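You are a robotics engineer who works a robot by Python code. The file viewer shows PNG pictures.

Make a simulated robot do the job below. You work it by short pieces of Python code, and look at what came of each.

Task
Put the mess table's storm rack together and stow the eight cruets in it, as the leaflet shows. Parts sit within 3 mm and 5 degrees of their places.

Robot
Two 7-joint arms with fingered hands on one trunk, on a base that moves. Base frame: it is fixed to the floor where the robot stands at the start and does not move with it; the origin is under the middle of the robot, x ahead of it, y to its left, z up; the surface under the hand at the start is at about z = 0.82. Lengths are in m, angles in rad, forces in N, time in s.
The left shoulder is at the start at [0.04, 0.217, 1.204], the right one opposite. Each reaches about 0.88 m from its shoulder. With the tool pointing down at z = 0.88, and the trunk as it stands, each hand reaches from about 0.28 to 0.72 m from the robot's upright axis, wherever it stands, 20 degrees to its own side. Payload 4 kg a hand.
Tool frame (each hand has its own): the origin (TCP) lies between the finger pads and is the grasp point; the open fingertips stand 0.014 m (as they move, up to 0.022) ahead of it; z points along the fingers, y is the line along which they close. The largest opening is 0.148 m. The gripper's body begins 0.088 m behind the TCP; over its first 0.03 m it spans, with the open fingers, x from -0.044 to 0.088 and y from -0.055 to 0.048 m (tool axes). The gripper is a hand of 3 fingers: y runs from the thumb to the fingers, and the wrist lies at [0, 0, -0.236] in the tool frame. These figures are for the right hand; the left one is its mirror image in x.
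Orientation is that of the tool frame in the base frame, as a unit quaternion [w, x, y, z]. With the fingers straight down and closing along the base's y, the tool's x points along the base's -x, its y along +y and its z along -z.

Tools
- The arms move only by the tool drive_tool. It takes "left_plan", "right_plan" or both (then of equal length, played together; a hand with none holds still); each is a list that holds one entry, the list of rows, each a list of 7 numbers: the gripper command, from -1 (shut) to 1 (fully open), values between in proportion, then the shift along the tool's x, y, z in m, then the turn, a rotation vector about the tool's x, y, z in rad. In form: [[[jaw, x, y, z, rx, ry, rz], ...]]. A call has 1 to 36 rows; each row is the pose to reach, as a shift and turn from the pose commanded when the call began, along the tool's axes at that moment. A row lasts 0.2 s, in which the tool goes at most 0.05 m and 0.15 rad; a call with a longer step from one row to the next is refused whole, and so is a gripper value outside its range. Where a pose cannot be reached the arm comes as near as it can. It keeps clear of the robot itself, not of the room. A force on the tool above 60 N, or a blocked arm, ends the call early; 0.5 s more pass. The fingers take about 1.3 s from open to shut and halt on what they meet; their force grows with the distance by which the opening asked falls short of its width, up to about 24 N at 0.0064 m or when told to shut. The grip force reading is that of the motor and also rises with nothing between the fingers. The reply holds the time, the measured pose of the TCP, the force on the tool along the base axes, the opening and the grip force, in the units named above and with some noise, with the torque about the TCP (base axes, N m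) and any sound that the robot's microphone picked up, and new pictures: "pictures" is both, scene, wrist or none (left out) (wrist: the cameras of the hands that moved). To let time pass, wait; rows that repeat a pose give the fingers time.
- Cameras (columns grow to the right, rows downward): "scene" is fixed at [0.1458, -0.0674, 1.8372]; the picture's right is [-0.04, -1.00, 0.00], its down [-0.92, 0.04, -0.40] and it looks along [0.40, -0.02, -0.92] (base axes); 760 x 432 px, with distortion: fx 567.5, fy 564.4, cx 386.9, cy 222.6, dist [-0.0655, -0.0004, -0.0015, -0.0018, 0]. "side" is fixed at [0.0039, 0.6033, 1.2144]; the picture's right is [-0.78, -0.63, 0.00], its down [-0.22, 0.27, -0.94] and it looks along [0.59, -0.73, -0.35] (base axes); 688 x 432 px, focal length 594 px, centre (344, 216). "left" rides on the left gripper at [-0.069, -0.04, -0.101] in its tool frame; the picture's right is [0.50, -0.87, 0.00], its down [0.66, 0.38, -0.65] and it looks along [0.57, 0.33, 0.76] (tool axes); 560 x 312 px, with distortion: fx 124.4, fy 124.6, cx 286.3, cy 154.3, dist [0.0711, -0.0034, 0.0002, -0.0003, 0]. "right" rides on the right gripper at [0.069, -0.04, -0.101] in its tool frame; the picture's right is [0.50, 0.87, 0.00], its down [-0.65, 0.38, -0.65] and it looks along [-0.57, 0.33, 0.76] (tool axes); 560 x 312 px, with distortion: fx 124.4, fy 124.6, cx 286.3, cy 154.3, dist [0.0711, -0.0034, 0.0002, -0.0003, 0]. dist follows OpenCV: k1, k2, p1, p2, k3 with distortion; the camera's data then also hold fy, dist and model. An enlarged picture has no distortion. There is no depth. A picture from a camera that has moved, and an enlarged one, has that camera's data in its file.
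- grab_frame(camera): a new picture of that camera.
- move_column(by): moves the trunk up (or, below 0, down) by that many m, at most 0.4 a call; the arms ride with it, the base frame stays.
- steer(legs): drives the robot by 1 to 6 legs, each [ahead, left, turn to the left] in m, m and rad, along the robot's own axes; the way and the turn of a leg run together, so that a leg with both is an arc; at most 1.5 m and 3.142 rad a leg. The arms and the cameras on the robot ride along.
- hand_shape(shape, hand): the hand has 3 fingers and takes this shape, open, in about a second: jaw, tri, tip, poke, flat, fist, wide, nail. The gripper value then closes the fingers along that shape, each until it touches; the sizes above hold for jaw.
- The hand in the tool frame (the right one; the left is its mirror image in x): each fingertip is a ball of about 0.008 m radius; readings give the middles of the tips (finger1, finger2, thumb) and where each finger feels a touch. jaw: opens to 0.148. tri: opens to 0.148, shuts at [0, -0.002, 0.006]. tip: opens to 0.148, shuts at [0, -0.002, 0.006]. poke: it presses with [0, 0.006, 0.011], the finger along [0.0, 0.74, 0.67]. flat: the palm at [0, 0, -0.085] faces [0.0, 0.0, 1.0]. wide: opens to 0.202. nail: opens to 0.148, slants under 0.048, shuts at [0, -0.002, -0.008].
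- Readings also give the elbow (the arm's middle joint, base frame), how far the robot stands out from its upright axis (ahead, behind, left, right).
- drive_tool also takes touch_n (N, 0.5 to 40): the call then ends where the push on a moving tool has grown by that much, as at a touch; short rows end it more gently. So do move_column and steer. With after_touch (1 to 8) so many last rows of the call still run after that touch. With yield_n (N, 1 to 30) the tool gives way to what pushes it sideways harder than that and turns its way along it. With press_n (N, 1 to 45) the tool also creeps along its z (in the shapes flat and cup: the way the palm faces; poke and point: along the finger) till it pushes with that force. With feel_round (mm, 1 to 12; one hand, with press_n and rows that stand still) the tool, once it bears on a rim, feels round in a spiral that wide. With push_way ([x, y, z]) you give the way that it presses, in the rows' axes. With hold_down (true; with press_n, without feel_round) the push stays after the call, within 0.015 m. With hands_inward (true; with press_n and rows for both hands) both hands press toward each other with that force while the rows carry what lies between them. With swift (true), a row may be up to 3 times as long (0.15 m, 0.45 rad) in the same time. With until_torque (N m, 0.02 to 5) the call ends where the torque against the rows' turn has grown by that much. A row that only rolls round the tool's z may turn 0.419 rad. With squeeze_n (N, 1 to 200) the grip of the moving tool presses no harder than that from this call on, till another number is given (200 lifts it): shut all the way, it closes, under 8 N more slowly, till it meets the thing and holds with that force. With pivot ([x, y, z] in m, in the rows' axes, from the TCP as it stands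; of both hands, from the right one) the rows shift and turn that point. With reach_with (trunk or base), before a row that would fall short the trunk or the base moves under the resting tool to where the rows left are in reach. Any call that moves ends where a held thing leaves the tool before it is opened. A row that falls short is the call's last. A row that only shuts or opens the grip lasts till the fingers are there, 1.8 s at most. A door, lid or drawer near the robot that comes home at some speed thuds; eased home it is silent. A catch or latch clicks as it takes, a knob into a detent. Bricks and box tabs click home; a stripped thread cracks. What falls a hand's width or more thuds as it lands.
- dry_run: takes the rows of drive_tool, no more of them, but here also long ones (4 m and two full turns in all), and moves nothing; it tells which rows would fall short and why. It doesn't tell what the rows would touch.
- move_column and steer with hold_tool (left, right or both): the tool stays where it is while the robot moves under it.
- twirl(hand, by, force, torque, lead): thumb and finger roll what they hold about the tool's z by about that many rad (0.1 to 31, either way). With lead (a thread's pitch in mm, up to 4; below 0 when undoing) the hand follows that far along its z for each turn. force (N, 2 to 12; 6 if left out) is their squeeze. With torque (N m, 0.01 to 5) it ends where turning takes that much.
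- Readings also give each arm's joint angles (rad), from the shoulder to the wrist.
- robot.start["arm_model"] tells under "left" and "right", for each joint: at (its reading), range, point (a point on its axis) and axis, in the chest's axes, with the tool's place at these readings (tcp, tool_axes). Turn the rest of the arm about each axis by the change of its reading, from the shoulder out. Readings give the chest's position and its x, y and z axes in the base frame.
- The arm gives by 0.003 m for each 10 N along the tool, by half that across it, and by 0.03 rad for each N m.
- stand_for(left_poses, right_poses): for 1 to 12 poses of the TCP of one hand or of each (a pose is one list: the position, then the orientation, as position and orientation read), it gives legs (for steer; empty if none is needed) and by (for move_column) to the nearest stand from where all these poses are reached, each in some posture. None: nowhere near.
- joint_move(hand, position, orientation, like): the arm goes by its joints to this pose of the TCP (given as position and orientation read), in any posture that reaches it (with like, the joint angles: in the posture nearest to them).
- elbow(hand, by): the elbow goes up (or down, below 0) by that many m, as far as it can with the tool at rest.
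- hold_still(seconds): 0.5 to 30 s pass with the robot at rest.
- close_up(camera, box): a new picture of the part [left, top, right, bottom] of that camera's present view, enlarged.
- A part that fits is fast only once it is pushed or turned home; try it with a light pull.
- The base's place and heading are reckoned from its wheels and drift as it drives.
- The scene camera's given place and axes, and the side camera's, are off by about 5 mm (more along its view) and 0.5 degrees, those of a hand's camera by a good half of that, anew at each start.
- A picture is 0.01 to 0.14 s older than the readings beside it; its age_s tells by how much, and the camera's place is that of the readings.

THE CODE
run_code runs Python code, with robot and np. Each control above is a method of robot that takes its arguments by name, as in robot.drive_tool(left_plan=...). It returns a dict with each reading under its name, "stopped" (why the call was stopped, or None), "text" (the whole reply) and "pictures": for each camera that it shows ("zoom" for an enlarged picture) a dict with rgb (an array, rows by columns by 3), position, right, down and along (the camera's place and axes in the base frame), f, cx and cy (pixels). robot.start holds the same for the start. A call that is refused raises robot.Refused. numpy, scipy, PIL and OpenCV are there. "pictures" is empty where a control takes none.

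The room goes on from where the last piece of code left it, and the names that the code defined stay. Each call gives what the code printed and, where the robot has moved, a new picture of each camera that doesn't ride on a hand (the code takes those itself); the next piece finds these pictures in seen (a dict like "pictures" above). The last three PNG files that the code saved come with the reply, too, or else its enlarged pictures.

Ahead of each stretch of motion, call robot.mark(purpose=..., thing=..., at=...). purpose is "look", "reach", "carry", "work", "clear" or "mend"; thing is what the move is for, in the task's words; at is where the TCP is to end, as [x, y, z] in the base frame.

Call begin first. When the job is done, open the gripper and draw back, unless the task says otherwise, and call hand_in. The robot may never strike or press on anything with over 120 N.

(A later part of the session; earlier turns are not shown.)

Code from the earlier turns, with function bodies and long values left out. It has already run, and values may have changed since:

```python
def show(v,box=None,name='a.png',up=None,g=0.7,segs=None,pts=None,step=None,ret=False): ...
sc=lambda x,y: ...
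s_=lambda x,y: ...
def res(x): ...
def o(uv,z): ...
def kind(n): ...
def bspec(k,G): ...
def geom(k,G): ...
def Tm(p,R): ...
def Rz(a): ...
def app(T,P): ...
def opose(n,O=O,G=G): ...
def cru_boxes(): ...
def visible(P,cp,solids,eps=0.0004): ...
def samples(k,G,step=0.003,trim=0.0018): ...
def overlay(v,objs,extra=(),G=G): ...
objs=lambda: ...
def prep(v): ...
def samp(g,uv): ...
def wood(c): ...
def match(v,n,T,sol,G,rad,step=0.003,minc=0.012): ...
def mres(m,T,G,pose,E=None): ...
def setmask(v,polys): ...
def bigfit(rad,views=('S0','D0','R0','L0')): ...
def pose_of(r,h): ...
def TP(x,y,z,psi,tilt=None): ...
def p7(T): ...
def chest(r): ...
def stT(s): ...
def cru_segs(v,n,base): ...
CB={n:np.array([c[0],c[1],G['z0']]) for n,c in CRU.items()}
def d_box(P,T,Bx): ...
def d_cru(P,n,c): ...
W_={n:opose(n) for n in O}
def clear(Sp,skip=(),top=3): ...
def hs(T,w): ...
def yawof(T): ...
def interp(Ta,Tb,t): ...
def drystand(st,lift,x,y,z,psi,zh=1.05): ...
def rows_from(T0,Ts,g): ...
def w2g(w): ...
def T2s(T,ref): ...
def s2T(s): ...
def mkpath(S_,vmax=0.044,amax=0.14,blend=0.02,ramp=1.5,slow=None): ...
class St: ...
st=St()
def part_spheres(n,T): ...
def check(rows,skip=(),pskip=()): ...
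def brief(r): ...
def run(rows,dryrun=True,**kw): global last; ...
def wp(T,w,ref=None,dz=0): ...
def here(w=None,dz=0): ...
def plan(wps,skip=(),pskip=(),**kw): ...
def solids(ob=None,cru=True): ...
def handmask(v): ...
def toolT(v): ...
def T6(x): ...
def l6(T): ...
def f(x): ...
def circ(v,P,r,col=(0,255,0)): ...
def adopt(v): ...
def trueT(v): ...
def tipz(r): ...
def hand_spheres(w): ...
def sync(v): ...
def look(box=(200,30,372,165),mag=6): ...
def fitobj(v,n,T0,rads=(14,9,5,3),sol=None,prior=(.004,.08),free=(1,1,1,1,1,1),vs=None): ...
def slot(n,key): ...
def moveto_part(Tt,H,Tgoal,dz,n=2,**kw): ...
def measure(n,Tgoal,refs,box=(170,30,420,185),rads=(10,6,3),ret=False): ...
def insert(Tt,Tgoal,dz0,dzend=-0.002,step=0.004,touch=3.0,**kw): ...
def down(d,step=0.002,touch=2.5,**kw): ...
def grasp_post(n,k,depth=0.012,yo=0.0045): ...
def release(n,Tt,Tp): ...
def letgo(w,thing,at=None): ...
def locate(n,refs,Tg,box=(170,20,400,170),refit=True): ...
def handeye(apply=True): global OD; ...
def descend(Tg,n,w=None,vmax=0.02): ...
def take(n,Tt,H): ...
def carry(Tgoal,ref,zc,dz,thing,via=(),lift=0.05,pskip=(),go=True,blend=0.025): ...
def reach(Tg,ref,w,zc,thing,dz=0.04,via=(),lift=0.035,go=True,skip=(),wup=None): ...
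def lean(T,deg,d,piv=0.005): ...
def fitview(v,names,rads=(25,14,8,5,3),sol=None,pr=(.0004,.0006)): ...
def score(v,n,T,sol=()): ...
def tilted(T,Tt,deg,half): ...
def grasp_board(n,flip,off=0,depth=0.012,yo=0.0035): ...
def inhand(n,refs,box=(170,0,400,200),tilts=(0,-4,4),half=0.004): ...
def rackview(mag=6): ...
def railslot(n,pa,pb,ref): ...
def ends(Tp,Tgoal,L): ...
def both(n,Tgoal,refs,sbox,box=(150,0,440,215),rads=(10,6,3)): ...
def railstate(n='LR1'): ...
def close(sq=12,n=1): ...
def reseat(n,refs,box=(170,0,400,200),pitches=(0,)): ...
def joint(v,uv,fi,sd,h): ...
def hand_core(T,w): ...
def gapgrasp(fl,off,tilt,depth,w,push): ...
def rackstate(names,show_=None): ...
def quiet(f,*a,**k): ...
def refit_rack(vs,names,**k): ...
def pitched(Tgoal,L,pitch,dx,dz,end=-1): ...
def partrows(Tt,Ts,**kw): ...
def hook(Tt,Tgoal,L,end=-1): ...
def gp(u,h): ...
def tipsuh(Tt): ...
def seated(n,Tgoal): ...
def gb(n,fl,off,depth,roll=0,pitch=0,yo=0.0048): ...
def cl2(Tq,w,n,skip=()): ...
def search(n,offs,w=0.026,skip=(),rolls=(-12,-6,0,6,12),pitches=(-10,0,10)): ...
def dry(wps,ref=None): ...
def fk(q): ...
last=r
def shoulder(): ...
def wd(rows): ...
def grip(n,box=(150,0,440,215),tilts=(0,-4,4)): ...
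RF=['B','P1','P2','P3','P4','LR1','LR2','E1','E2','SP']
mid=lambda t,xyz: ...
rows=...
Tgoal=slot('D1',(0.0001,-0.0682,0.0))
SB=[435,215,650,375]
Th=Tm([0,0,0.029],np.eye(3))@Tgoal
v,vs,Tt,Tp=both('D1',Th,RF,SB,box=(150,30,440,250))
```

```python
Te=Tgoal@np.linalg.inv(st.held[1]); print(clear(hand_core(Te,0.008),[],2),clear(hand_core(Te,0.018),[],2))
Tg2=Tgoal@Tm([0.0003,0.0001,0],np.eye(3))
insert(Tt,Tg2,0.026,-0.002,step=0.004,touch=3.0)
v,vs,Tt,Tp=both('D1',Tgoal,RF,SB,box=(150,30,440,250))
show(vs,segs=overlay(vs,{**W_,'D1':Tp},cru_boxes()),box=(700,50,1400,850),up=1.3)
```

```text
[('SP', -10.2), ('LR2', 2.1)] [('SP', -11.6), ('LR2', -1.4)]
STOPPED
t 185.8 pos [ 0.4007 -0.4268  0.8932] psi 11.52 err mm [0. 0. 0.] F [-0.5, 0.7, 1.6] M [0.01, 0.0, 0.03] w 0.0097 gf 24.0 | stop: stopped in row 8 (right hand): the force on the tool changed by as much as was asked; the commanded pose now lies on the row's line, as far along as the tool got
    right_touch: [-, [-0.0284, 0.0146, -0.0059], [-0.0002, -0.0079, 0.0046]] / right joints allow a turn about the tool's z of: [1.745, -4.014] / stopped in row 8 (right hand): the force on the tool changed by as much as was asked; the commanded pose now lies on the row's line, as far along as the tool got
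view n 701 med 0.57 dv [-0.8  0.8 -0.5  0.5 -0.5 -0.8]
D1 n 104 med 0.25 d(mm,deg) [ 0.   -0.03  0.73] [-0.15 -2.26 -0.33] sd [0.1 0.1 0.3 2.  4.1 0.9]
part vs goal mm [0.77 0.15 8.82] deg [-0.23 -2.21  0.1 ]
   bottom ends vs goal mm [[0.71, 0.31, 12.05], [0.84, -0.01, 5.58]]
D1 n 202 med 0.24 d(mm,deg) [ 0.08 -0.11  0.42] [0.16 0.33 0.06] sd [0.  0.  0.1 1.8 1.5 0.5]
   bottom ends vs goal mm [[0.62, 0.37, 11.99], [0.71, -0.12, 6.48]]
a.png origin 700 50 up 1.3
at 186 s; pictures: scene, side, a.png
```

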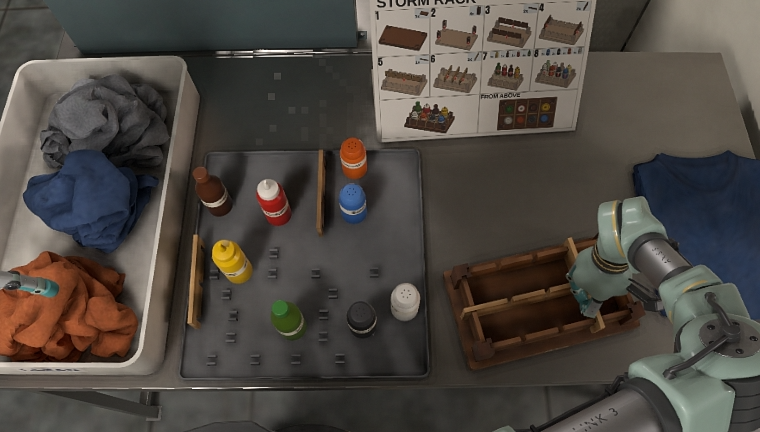

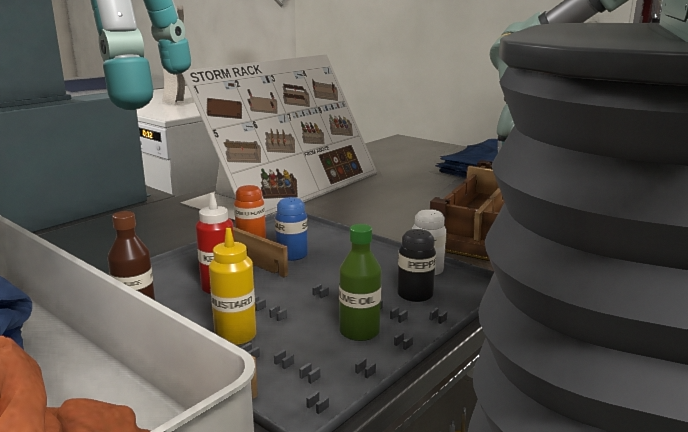

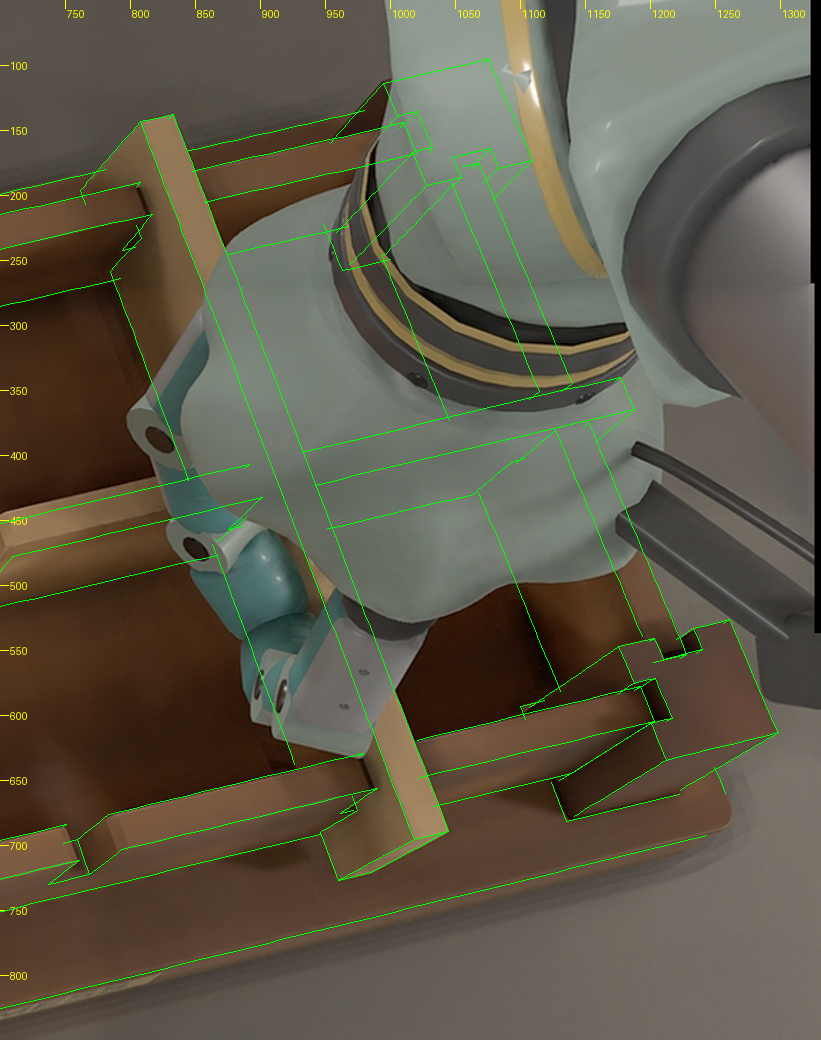

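```python
release('D1',Tt,Tgoal)
robot.mark(purpose='clear',thing='divider',at=[float(x) for x in here(dz=0.03)[:3]])
s=here(w=0.018,dz=0.002); s[:3]+=-0.0012*W_['B'][:3,0]
run([s],dryrun=False)
v=look((150,30,440,250)); fitview(v,['B','P1','P2','P3','P4','LR1','LR2','E1'],rads=(8,5,3)); Tt=trueT(v); st.cmd=T2s(Tt,st.cmd[3])
Tp=fitobj(v,'D1',Tgoal,rads=(14,8,5,3),sol=solids({k:T for k,T in W_.items() if k!='D1'})); ends(Tp,Tgoal,0.136)
show(v,segs=overlay(v,{**W_,'D1':Tp},cru_boxes()))
```

```text
t 186.6 pos [ 0.3994 -0.4287  0.8954] psi 11.52 err mm [ 1.7 -4.1  0.7] F [0.3, 0.8, 0.5] M [0.02, -0.01, -0.01] w 0.0155 gf 0.0 | stop: None
    right_touch: [[0.0052, 0.004, 0.0041], [-0.0035, 0.0034, 0.0032], -] / right joints allow a turn about the tool's z of: [1.745, -4.014]
view n 630 med 0.53 dv [-1.  -0.2 -0.4 -0.1 -0.5  1.5]
D1 n 110 med 0.24 d(mm,deg) [-0.57 -0.15  9.23] [ 1.18 -1.9   0.01] sd [0.1 0.1 0.3 1.9 5.1 1.1]
   bottom ends vs goal mm [[0.39, 0.47, 11.5], [0.46, 0.48, 7.0]]
a.png origin 0 0 up 0.8703
at 187 s; pictures: scene, side, a.png
```

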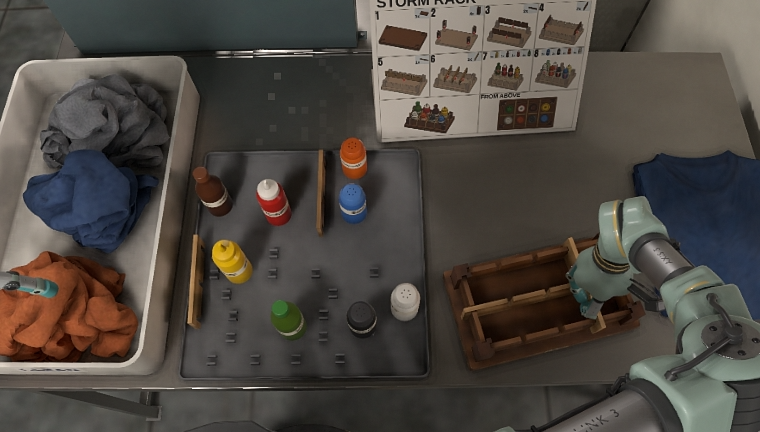

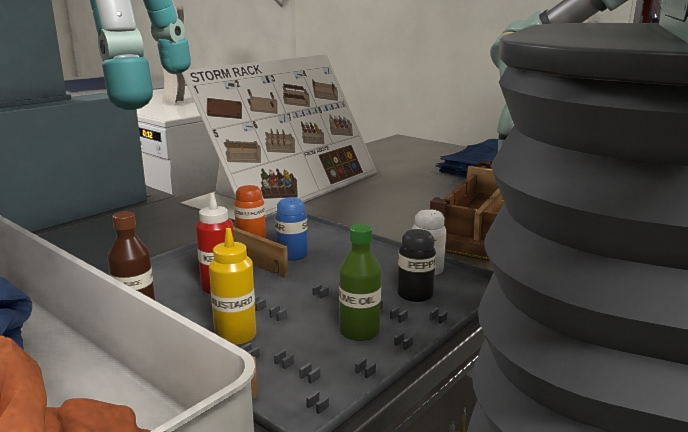

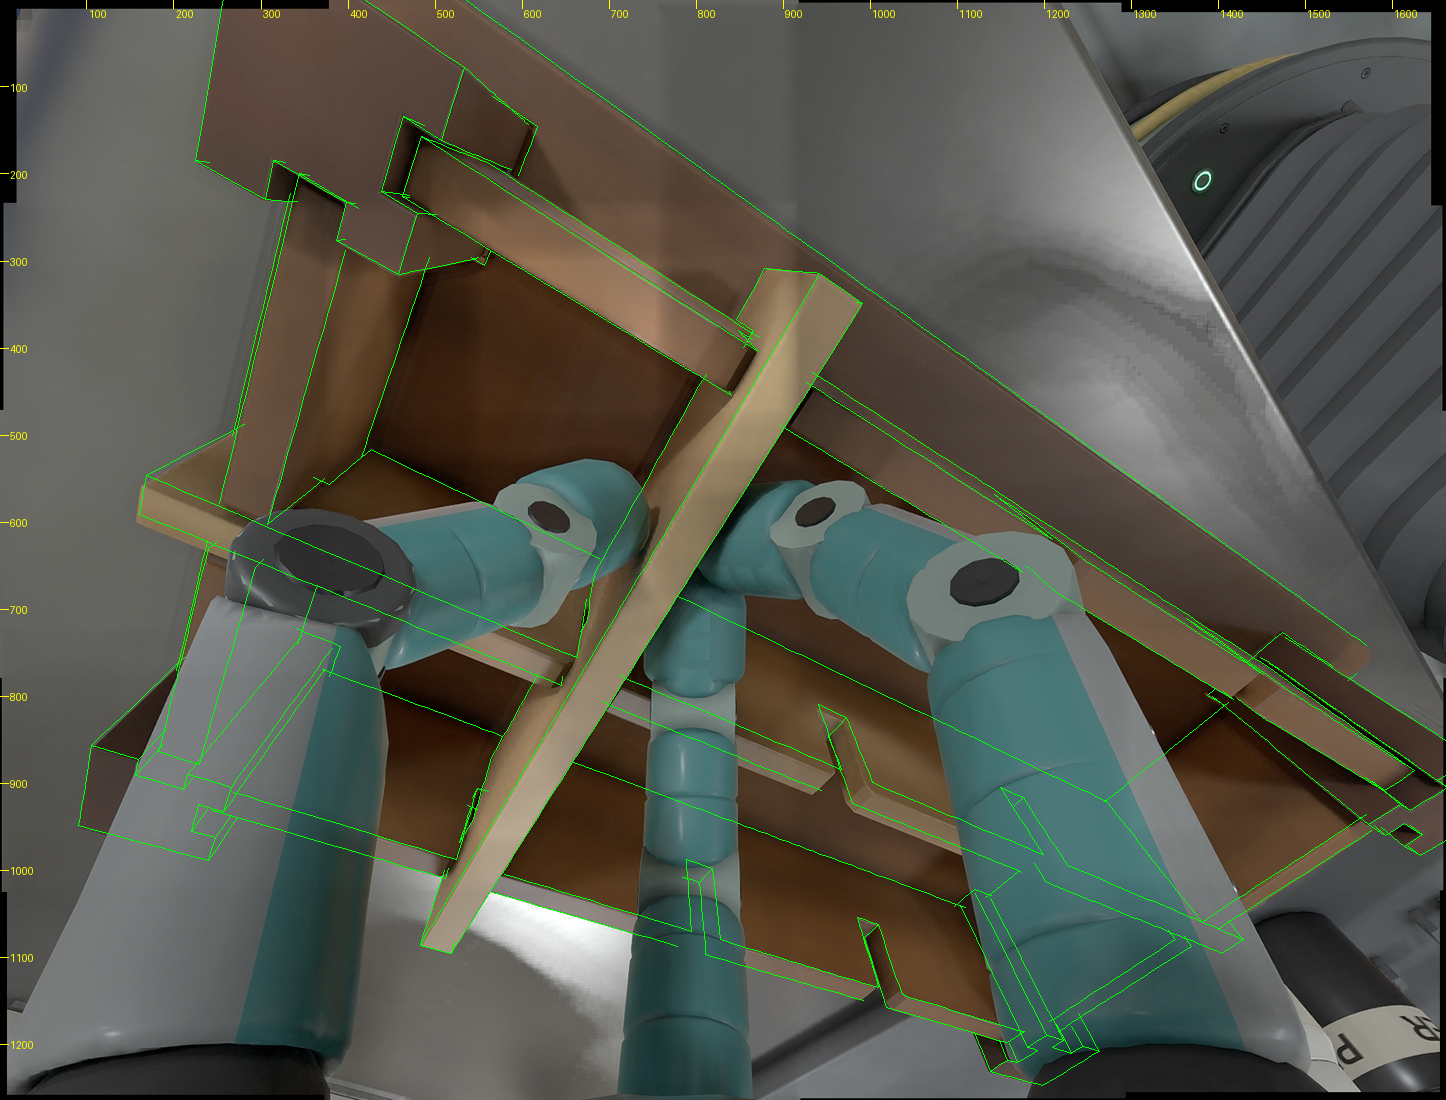

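```python
s=here(w=0.028,dz=0.005); s[:3]+=0.001*W_['B'][:3,1]
run([s],dryrun=False); print(last['right_fingertips'])
v=look((150,30,440,250)); fitview(v,['B','P1','P2','P3','P4','LR1','LR2','E1'],rads=(8,5,3)); Tt=trueT(v); st.cmd=T2s(Tt,st.cmd[3])
Tp=fitobj(v,'D1',Tgoal,rads=(14,8,5,3),sol=solids({k:T for k,T in W_.items() if k!='D1'})); ends(Tp,Tgoal,0.136)
show(v,segs=overlay(v,{**W_,'D1':Tp},cru_boxes()))
```

```text
t 187.4 pos [ 0.3985 -0.4291  0.9013] psi 11.52 err mm [ 0.7 -5.   0.8] F [-2.9, -1.9, 2.5] M [0.05, -0.09, 0.05] w 0.0285 gf 0.1 | stop: None
    right_touch: [-, [-0.0324, 0.0172, 0.0014], -] / right joints allow a turn about the tool's z of: [1.745, -4.014]
[[0.0178, 0.0111, 0.0058], [-0.0175, 0.0116, 0.0058], [-0.0003, -0.0225, 0.006]]
view n 569 med 0.58 dv [-0.8 -0.6 -0.6 -0.8  0.5  1.4]
D1 n 80 med 0.15 d(mm,deg) [ 0.55  0.05 -0.46] [ 0.32 -0.4  -0.08] sd [0.1 0.1 0.5 3.1 6.8 1.6]
   bottom ends vs goal mm [[0.76, 0.12, 0.02], [0.76, 0.31, -0.94]]
a.png origin 0 0 up 0.8703
at 187 s; pictures: scene, side, a.png
```

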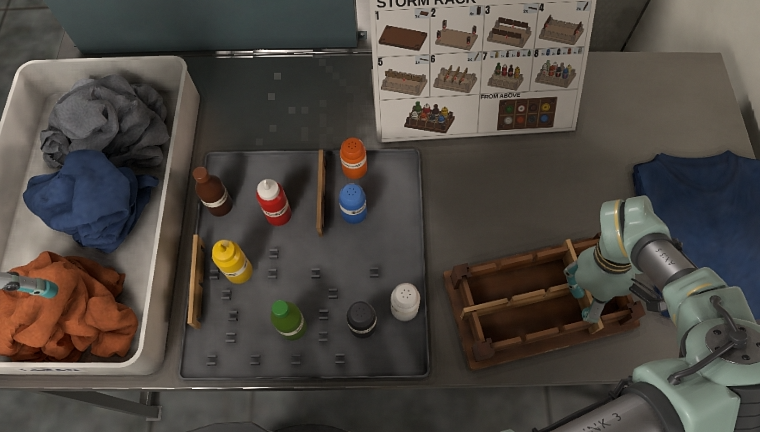

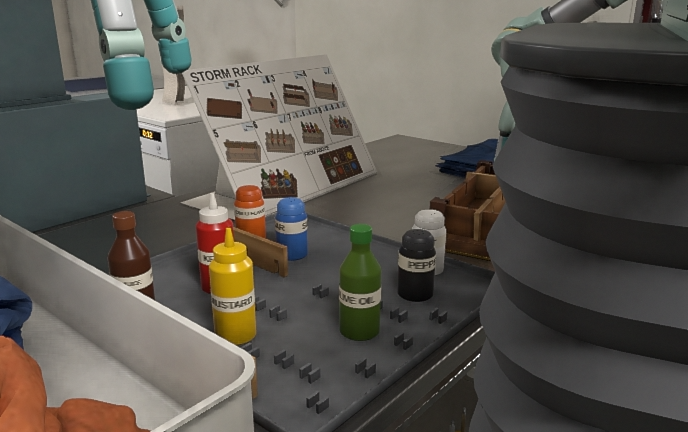

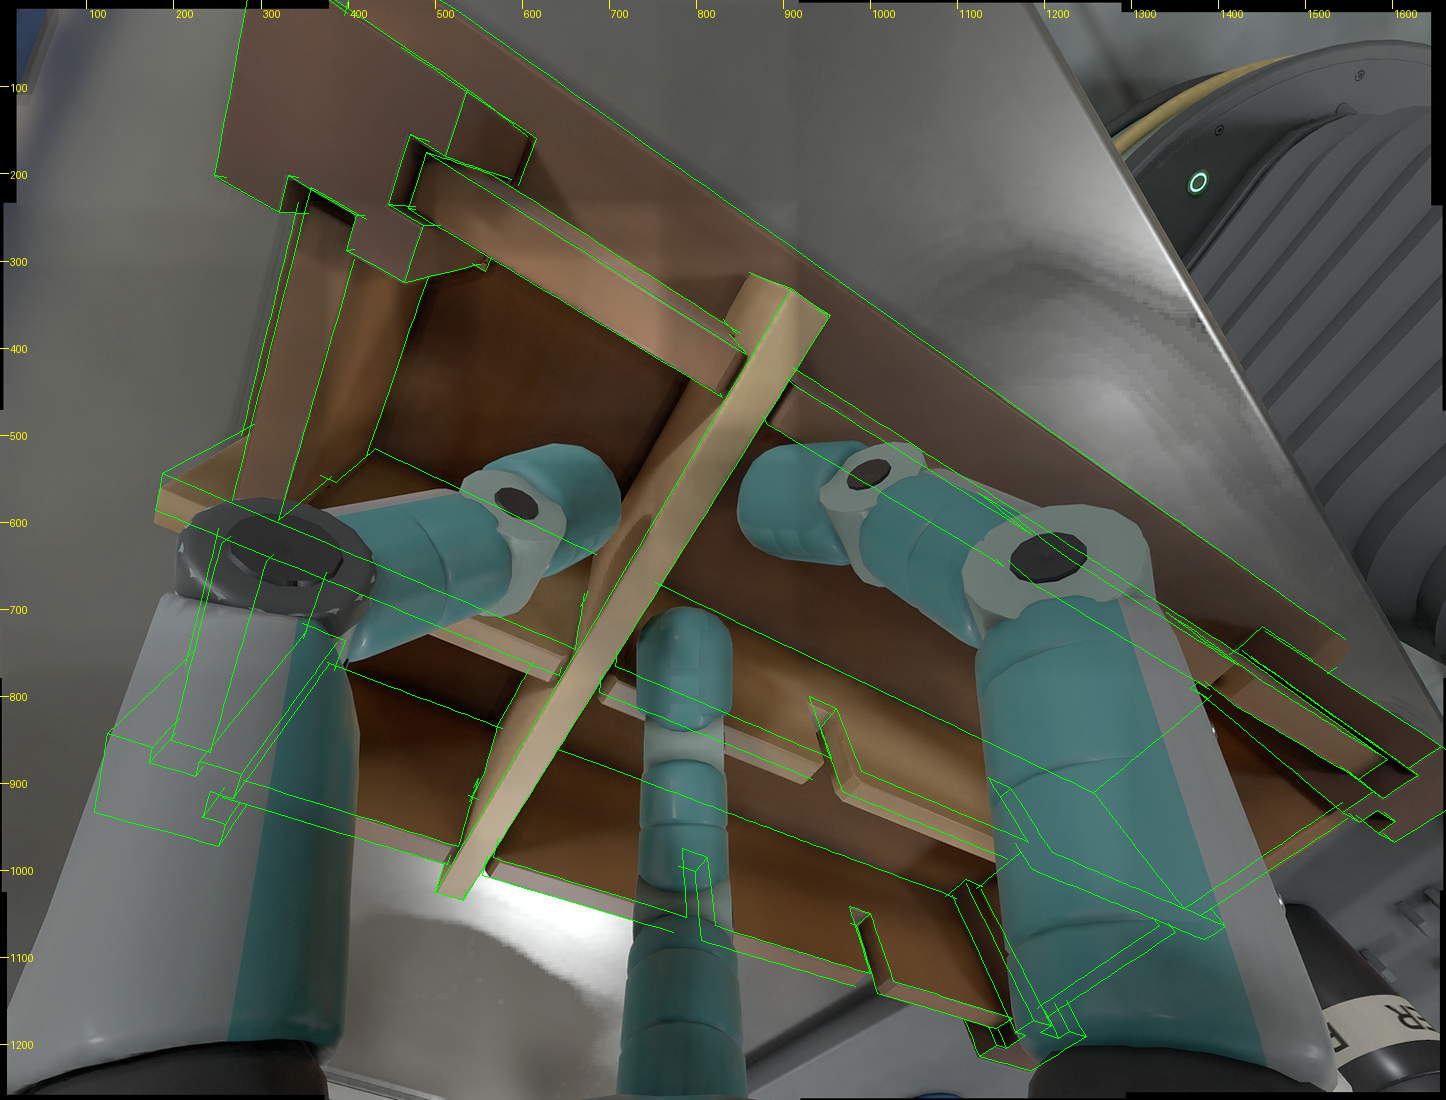

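```python
W_['D1']=Tgoal@Tm([0.0007,0.0002,0],np.eye(3))
print('now',clear(hand_core(Tt,0.0285),[],2))
def seatclear(n,fl,off,dep,pi,Tgl,w):
    H=np.linalg.inv(gb(n,fl,off,dep,0,pi))@W_[n]; Te=Tgl@np.linalg.inv(H)
    for dz in np.arange(0,0.03,0.0005):
        if clear(hand_core(Tm([0,0,dz],np.eye(3))@Te,w),[n],1)[0][1]>-1.5: return round(dz*1000,1)
Tgl=slot('D2',(0,0,0))
for dep in (0.007,0.009):
  for off,pi in [(0.034,0),(0.032,0),(0.034,-4),(0.036,-4),(0.037,-8),(0.039,-8),(0.030,4)]:
    print(dep,off,pi,'short by',seatclear('D2',0,off,dep,pi,Tgl,0.010),seatclear('D2',0,off,dep,pi,Tgl,0.024),cl2(gb('D2',0,off,dep,0,pi),0.024,'D2'),cl2(gb('D2',0,off,dep,-5,pi),0.024,'D2'))
```

```text
now [('SP', -3.1), ('D1', 2.9)]
0.007 0.034 0 short by 0.5 5.5 [('orange', 3.0), ('red', 23.4)] [('orange', 5.2), ('red', 20.0)]
0.007 0.032 0 short by 2.5 7.0 [('orange', 4.7), ('red', 22.5)] [('orange', 6.8), ('red', 19.2)]
0.007 0.034 -4 short by 3.0 7.5 [('orange', 5.7), ('red', 22.2)] [('orange', 7.9), ('red', 19.0)]
0.007 0.036 -4 short by 0.5 6.0 [('orange', 3.9), ('red', 23.0)] [('orange', 6.2), ('red', 19.8)]
0.007 0.037 -8 short by 1.5 7.5 [('orange', 5.8), ('red', 22.3)] [('orange', 8.0), ('red', 19.3)]
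0.007 0.039 -8 short by 0.5 6.5 [('orange', 4.0), ('red', 23.1)] [('orange', 6.3), ('red', 20.1)]
0.007 0.03 4 short by 2.0 7.0 [('orange', 3.8), ('red', 23.0)] [('orange', 5.8), ('red', 19.5)]
0.009 0.034 0 short by 2.5 7.5 [('orange', 3.0), ('red', 23.4)] [('orange', 5.1), ('red', 20.0)]
0.009 0.032 0 short by 4.5 9.0 [('orange', 4.7), ('red', 22.5)] [('orange', 6.8), ('red', 19.2)]
0.009 0.034 -4 short by 5.0 9.5 [('orange', 5.7), ('red', 22.2)] [('orange', 7.8), ('red', 19.0)]
0.009 0.036 -4 short by 2.5 8.0 [('orange', 3.9), ('red', 23.0)] [('orange', 6.1), ('red', 19.8)]
0.009 0.037 -8 short by 3.5 9.5 [('orange', 5.8), ('red', 22.3)] [('orange', 8.0), ('red', 19.2)]
0.009 0.039 -8 short by 2.5 8.5 [('orange', 4.0), ('red', 23.1)] [('orange', 6.3), ('red', 20.1)]
0.009 0.03 4 short by 4.0 9.0 [('orange', 3.8), ('red', 23.0)] [('orange', 5.7), ('red', 19.5)]
at 187 s; pictures: none, as the robot has not moved
```

```python
Tg=gb('D2',0,0.033,0.008,0,-4)
h=wp(Tg,0.024,ref=0,dz=0.04); a=here()
mid=lambda t,xyz:np.r_[xyz,a[3:]+(h[3:]-a[3:])*t]
u=here(dz=0.03); u[:3]-=0.005*W_['B'][:3,0]
rows=plan([u,mid(0.05,[a[0]+0.01,a[1]+0.02,0.975]),mid(1,[h[0],h[1],0.975]),h],blend=0.022)
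print(wd(rows), wd(wp(Tg,0.024))); 
robot.mark(purpose='reach',thing='divider',at=Tg[:3,3].tolist()); run(rows)
Th=Tg.copy(); Th[2,3]+=0.04
v,Tt=locate('D2',[],Th,box=(120,0,440,215))
sg=overlay(v,W_,cru_boxes())
for c in ('orange','blue','red'): sg+=cru_segs(v,c,CB[c])
show(v,segs=sg)
```

```text
17 rows; clearance hand/part [('SP', 0.3), ('D1', 4.0), ('LR2', 5.6)] []
[0.523 0.508 0.496 0.488 0.484 0.483 0.485 0.489 0.497 0.508 0.522 0.537 0.555 0.576 0.598 0.61  0.615] [0.627]
t 191.9 pos [0.6847 0.0458 0.9113] psi -1.38 err mm [ 4.9 -1.8  3.5] F [-0.4, 0.5, 0.6] M [-0.02, -0.01, -0.01] w 0.0244 gf 0.1 | stop: None
    right joints allow a turn about the tool's z of: [1.396, -4.887]
view n 99 med 0.21 dv [-1.5 -1.1  0.4 -0.   0.4  0.4]
tool vs grasp mm [-3.2  1.  -2.7] deg [-0.07 -0.12  0.2 ]
a.png origin 0 0 up 0.8251
at 192 s; pictures: scene, side, a.png
```

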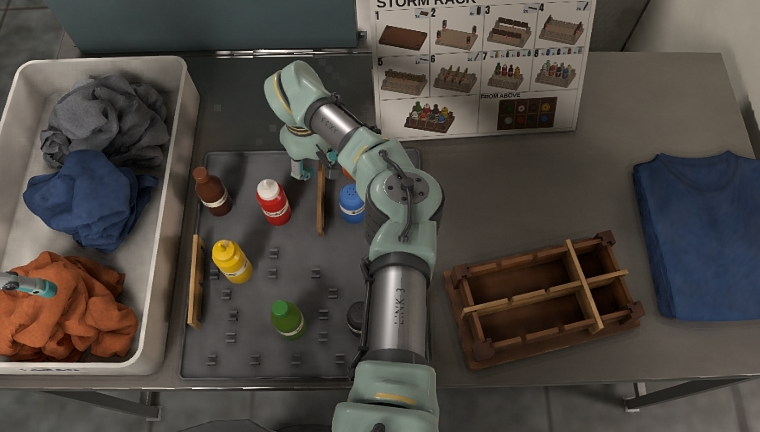

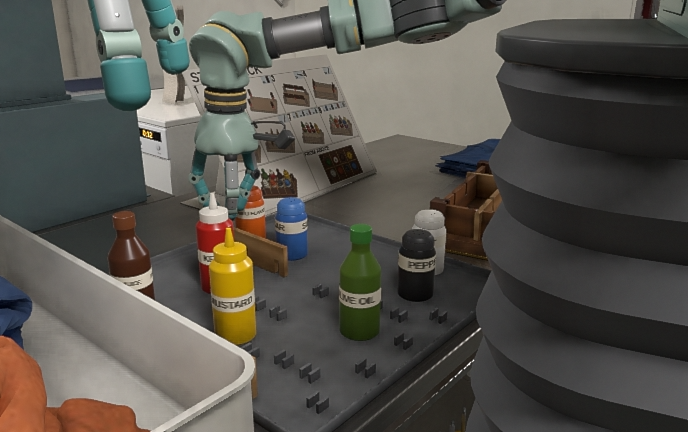

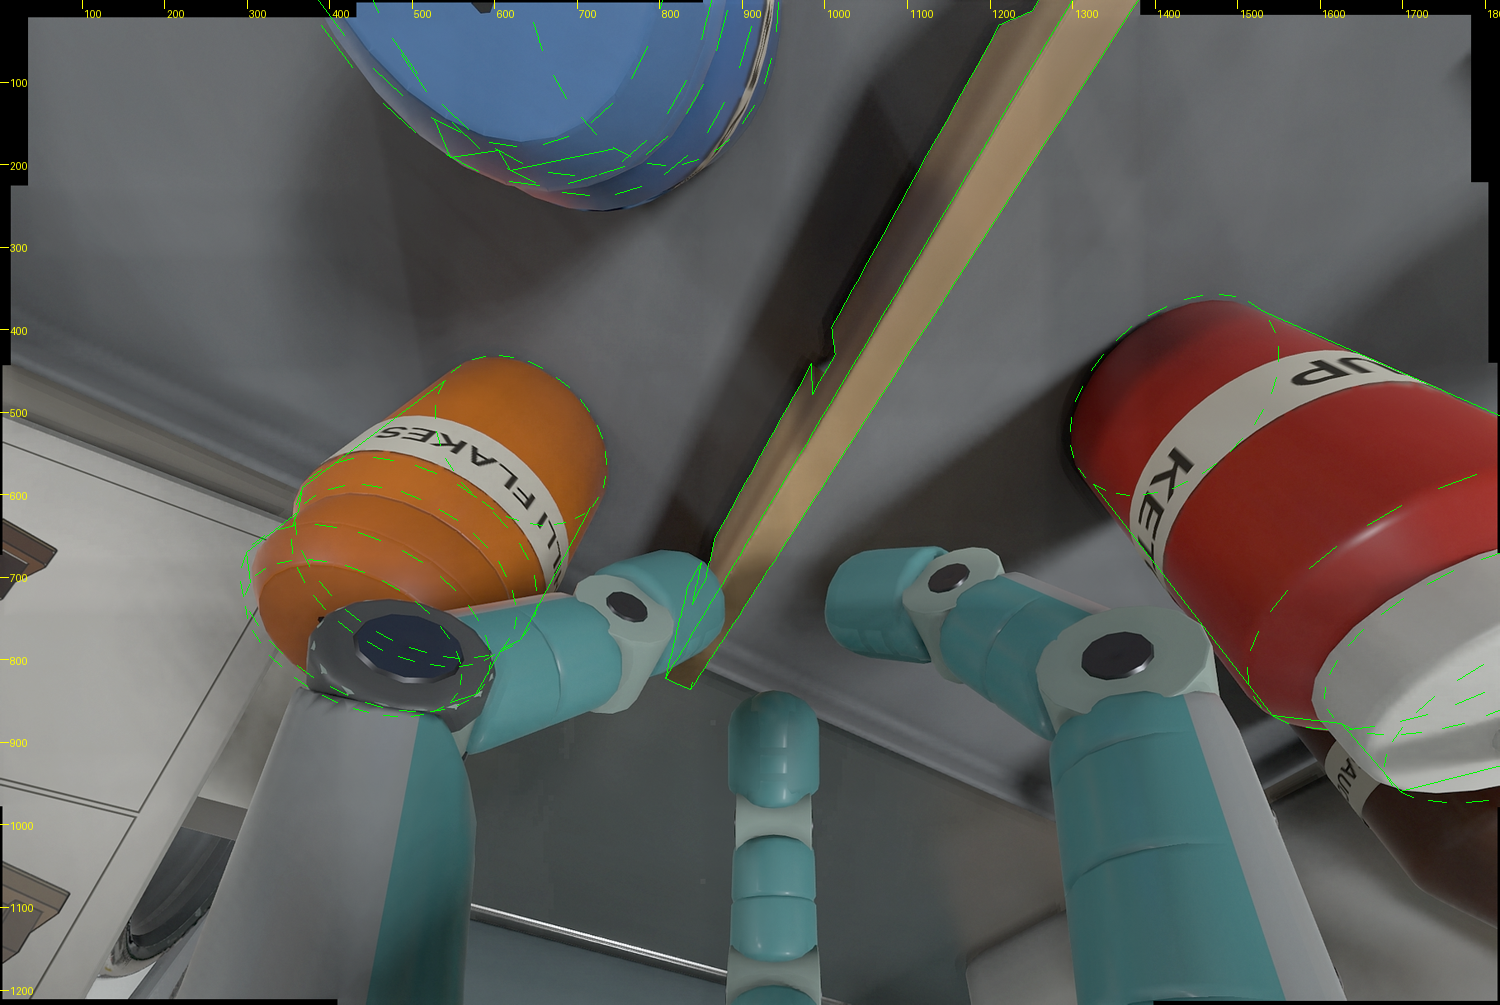

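```python
CV=[v]
descend(Tg,'D2')
zerr=last['right_position'][2]-0.0008-Tg[2,3]; print('z err',zerr)
if abs(zerr)<0.0022:
    close(200)
    v,Tt,Tp,H=grip('D2',box=(150,0,440,215))
    show(v,segs=overlay(v,{**W_,'D2':Tp},cru_boxes()))
```

```text
4 rows; clearance hand/part [('orange', 6.6), ('red', 21.8), ('blue', 32.5)] []
t 193.1 pos [0.6809 0.0442 0.8677] psi -1.26 err mm [ 1.1 -3.4 -0.1] F [-0.3, -0.4, 0.2] M [0.0, -0.01, 0.0] w 0.0244 gf 0.2 | stop: None
    right joints allow a turn about the tool's z of: [1.396, -4.887]
z err -0.0009176492573245154
t 194.3 pos [0.6812 0.044  0.8677] psi -1.26 err mm [ 1.4 -3.6 -0.1] F [-0.5, 0.3, -0.1] M [-0.01, 0.02, 0.01] w 0.0069 gf 23.8 | stop: None
    right_mean force: [0.14, 0.0, 0.09] / right_touch: [[0.0042, 0.0018, 0.005], [-0.0029, 0.002, 0.0057], [-0.0002, -0.0079, 0.0068]] / right joints allow a turn about the tool's z of: [1.396, -4.887]
[[0.0069, 0.0045, 0.0052], [-0.0052, 0.0046, 0.006], [0.0001, -0.014, 0.0057]]
D2 n 112 med 0.10 d(mm,deg) [-0.43  0.09  0.85] [ 2.09 -0.14  0.01] sd [0.1 0.  0.2 1.4 3.8 0.8]
D2 n 75 med 0.53 d(mm,deg) [ 1.49  0.16 -0.32] [3.21 1.52 0.72] sd [0.2 0.1 0.3 3.5 6.6 2.5]
D2 n 112 med 0.10 d(mm,deg) [-0.43 -0.27  0.86] [-1.91 -0.14  0.01] sd [0.1 0.  0.2 1.4 3.9 0.7]
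[98, 45, 98] vs plan mm [-0.4  1.2  0.9] deg [ 2.09 -0.14  0.01]
tips in part frame [[0.0266, 0.0095, 0.0373], [0.0387, 0.0096, 0.0373], [0.0334, -0.009, 0.0379]]
a.png origin 0 0 up 0.9014
at 194 s; pictures: scene, side, a.png
```

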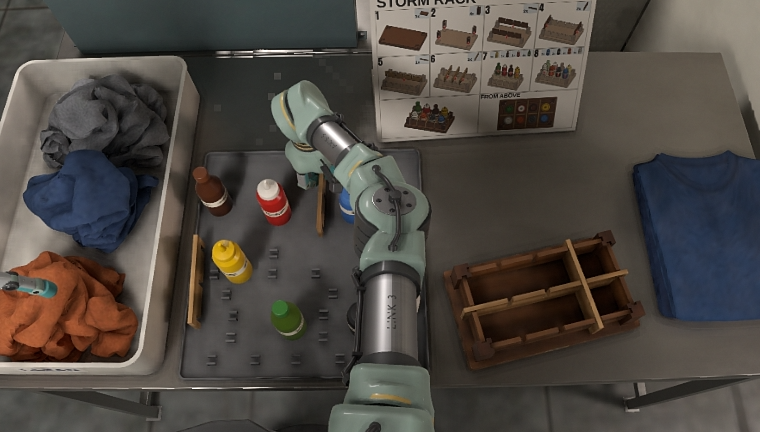

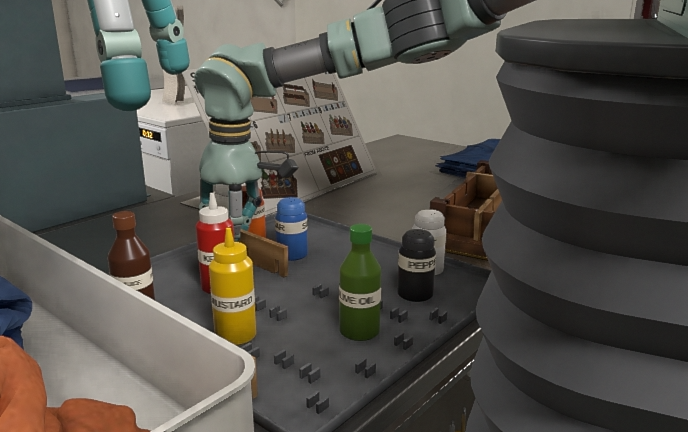

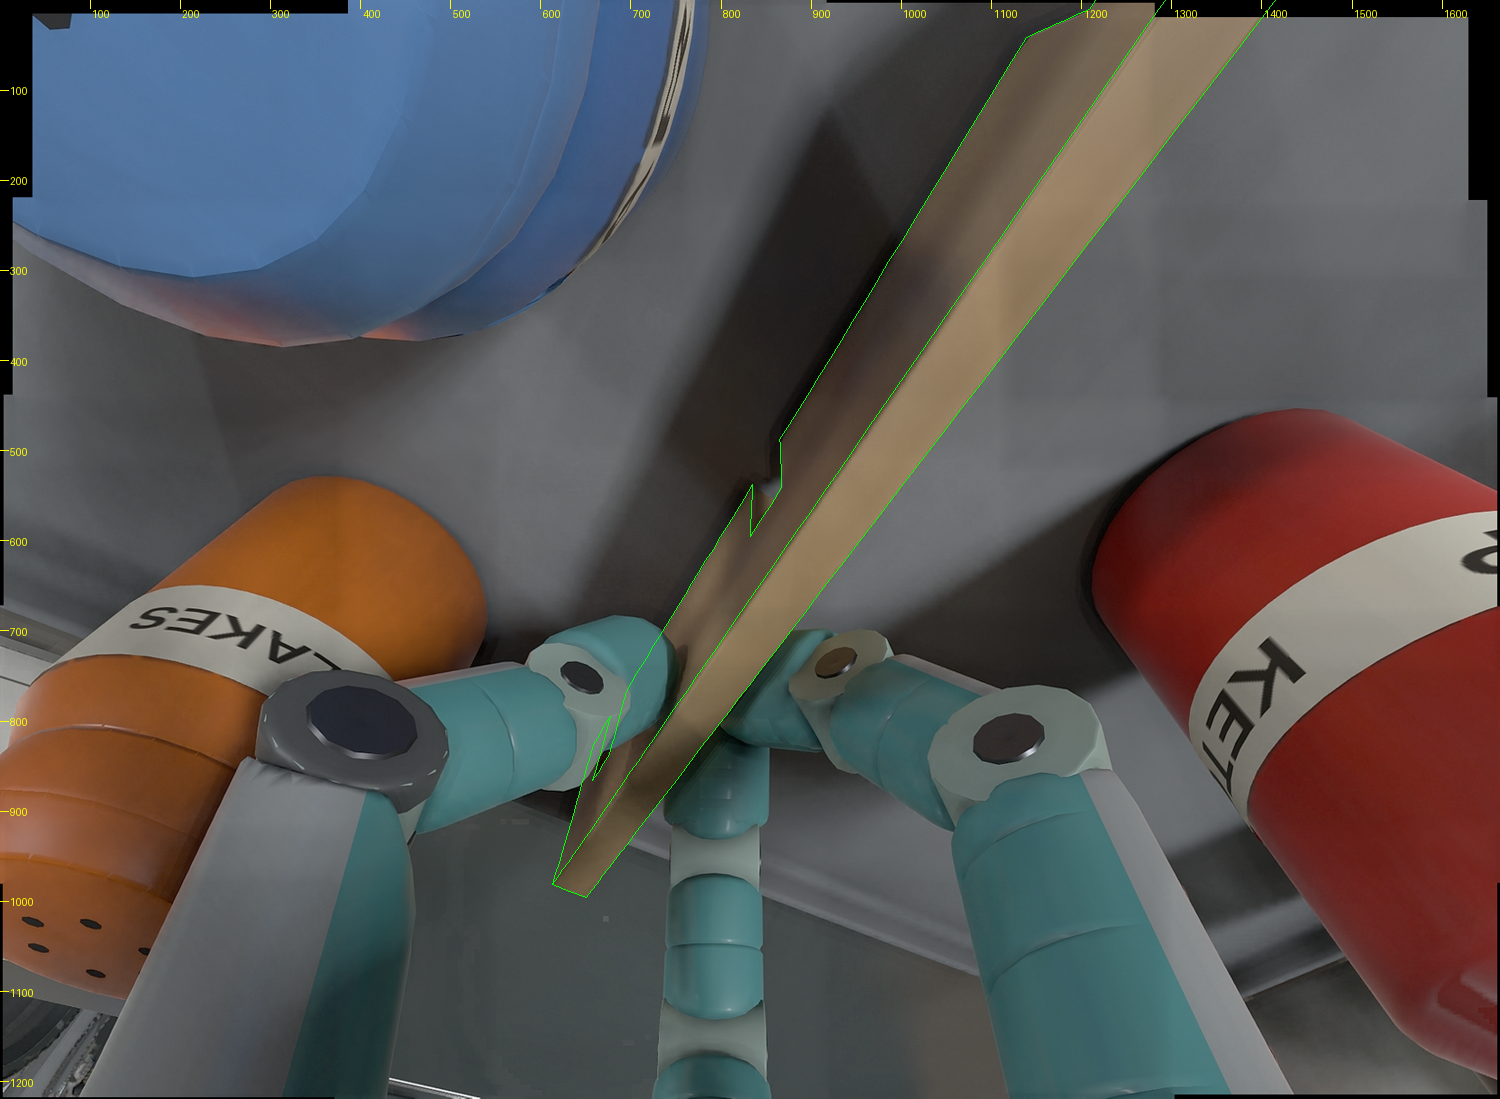

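```python
CV.append(v); take('D2',Tt,H)
RF=['B','P1','P2','P3','P4','LR1','LR2','E1','E2','SP','D1']
vs=rackstate(RF[1:],'b.png')
def dgoal(n,Y):
    Bi=np.linalg.inv(W_['B']); P=np.array([app(Bi@W_[k],[Y*np.sign((Bi@W_[k])[1,0]),0,0]) for k in ('LR2','SP','LR1')]); ex=P[:,0]-[-0.068,0,0.068]
    yaw=np.degrees((P[2,1]-P[0,1])/0.136); ey=np.r_[(P[0,1]+P[2,1])/2,P[1,1]]; print('notches',P[:,:2].round(4).tolist())
    return slot(n,((ex.max()+ex.min())/2,ey.mean(),yaw))
Tgoal=dgoal('D2',0.0)
rows=carry(Tgoal,11,1.0,0.064,'divider',go=False); print(wd(rows)); print(dry(rows)[:60])
```

```text
P1 [  68.9 -136.2] 90.1 | P2 [ 68.9 135.5] 179.9 | P3 [ -68.1 -136.1] 0.1 | P4 [-67.8 135.7] -89.7 | LR1 [68.7  0. ] 90.0 | LR2 [-67.5  -0.3] -90.1 | E1 [   0.3 -136.1] -0.1 | E2 [  0.5 135.5] -0.0 | SP [ 1.6 -0.4] 90.0 | D1 [  0.5 -68. ] 0.1 | 
b.png origin 0 0 up 1.0
notches [[-0.0675, -0.0003], [0.0016, -0.0004], [0.0687, 0.0]]
16 rows; clearance hand/part [('orange', 9.8), ('red', 27.1), ('blue', 34.6)] [('LR1', 16.8), ('LR2', 16.8), ('SP', 16.9)]
[0.618 0.606 0.596 0.574 0.549 0.527 0.506 0.489 0.475 0.464 0.457 0.453 0.454 0.46  0.465 0.468]
every row is in reach
right fingertips at the last pose, as
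at 194 s; pictures: scene, side, b.png
```

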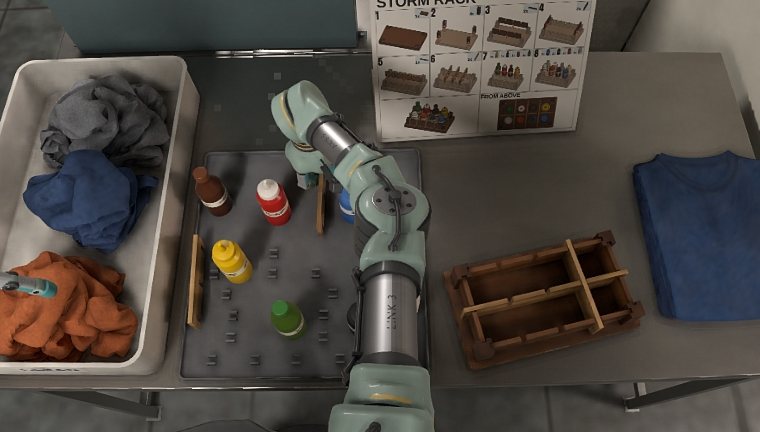

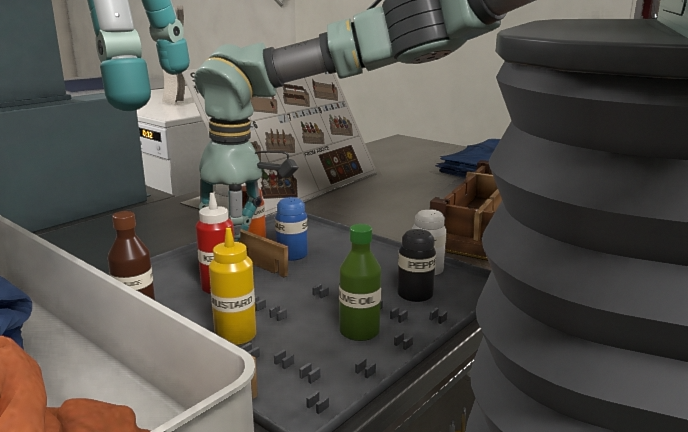

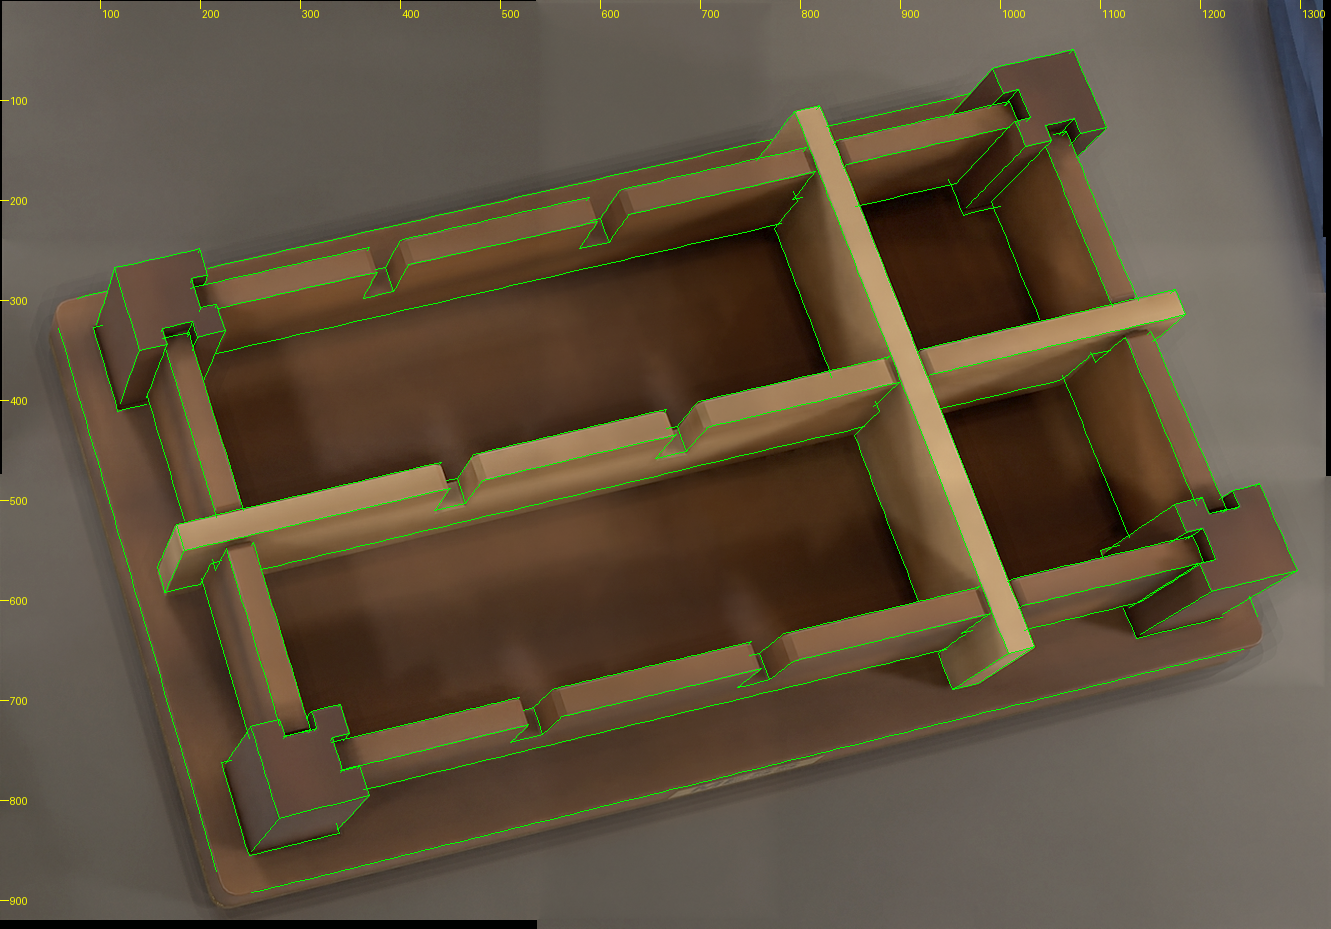

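```python
carry(Tgoal,11,1.0,0.064,'divider')
v,Tt,Tp=reseat('D2',RF,box=(150,0,440,215),pitches=(0,4,-4))
Th=Tm([0,0,0.064],np.eye(3))@Tgoal; ends(Tp,Th,0.136)
show(v,segs=overlay(v,{**W_,'D2':Tp},cru_boxes()))
```

```text
16 rows; clearance hand/part [('orange', 9.8), ('red', 27.1), ('blue', 34.6)] [('LR1', 16.8), ('LR2', 16.8), ('SP', 16.9)]
t 198.8 pos [ 0.4525 -0.3471  0.953 ] psi 11.60 err mm [ 3.5 -2.3  1. ] F [-0.6, 0.7, -0.2] M [0.0, 0.0, -0.03] w 0.0061 gf 23.7 | stop: None
    right_touch: [-, -, [-0.0004, -0.0085, 0.0058]] / right joints allow a turn about the tool's z of: [1.571, -4.363]
view n 564 med 0.37 dv [-0.1 -0.6 -0.8 -2.4 -1.4  0.5]
D2 n 117 med 0.15 d(mm,deg) [ 0.25  0.53 -0.29] [-0.12 -1.71  0.81] sd [0.1 0.  0.1 1.4 3.2 0.8]
D2 n 117 med 0.17 d(mm,deg) [ 0.92  0.44 -2.58] [-0.15 -5.7   0.95] sd [0.1 0.  0.1 1.4 3.2 0.8]
D2 n 117 med 0.15 d(mm,deg) [-0.27  0.61  2.04] [-0.1   2.28  0.67] sd [0.1 0.  0.1 1.5 3.2 0.8]
slip mm [ 1.1  0.5 -0.3] deg [-0.12 -1.71  0.81]
   bottom ends vs goal mm [[3.08, 0.84, 1.53], [3.16, -1.93, -2.32]]
a.png origin 0 0 up 0.9014
at 199 s; pictures: scene, side, a.png
```

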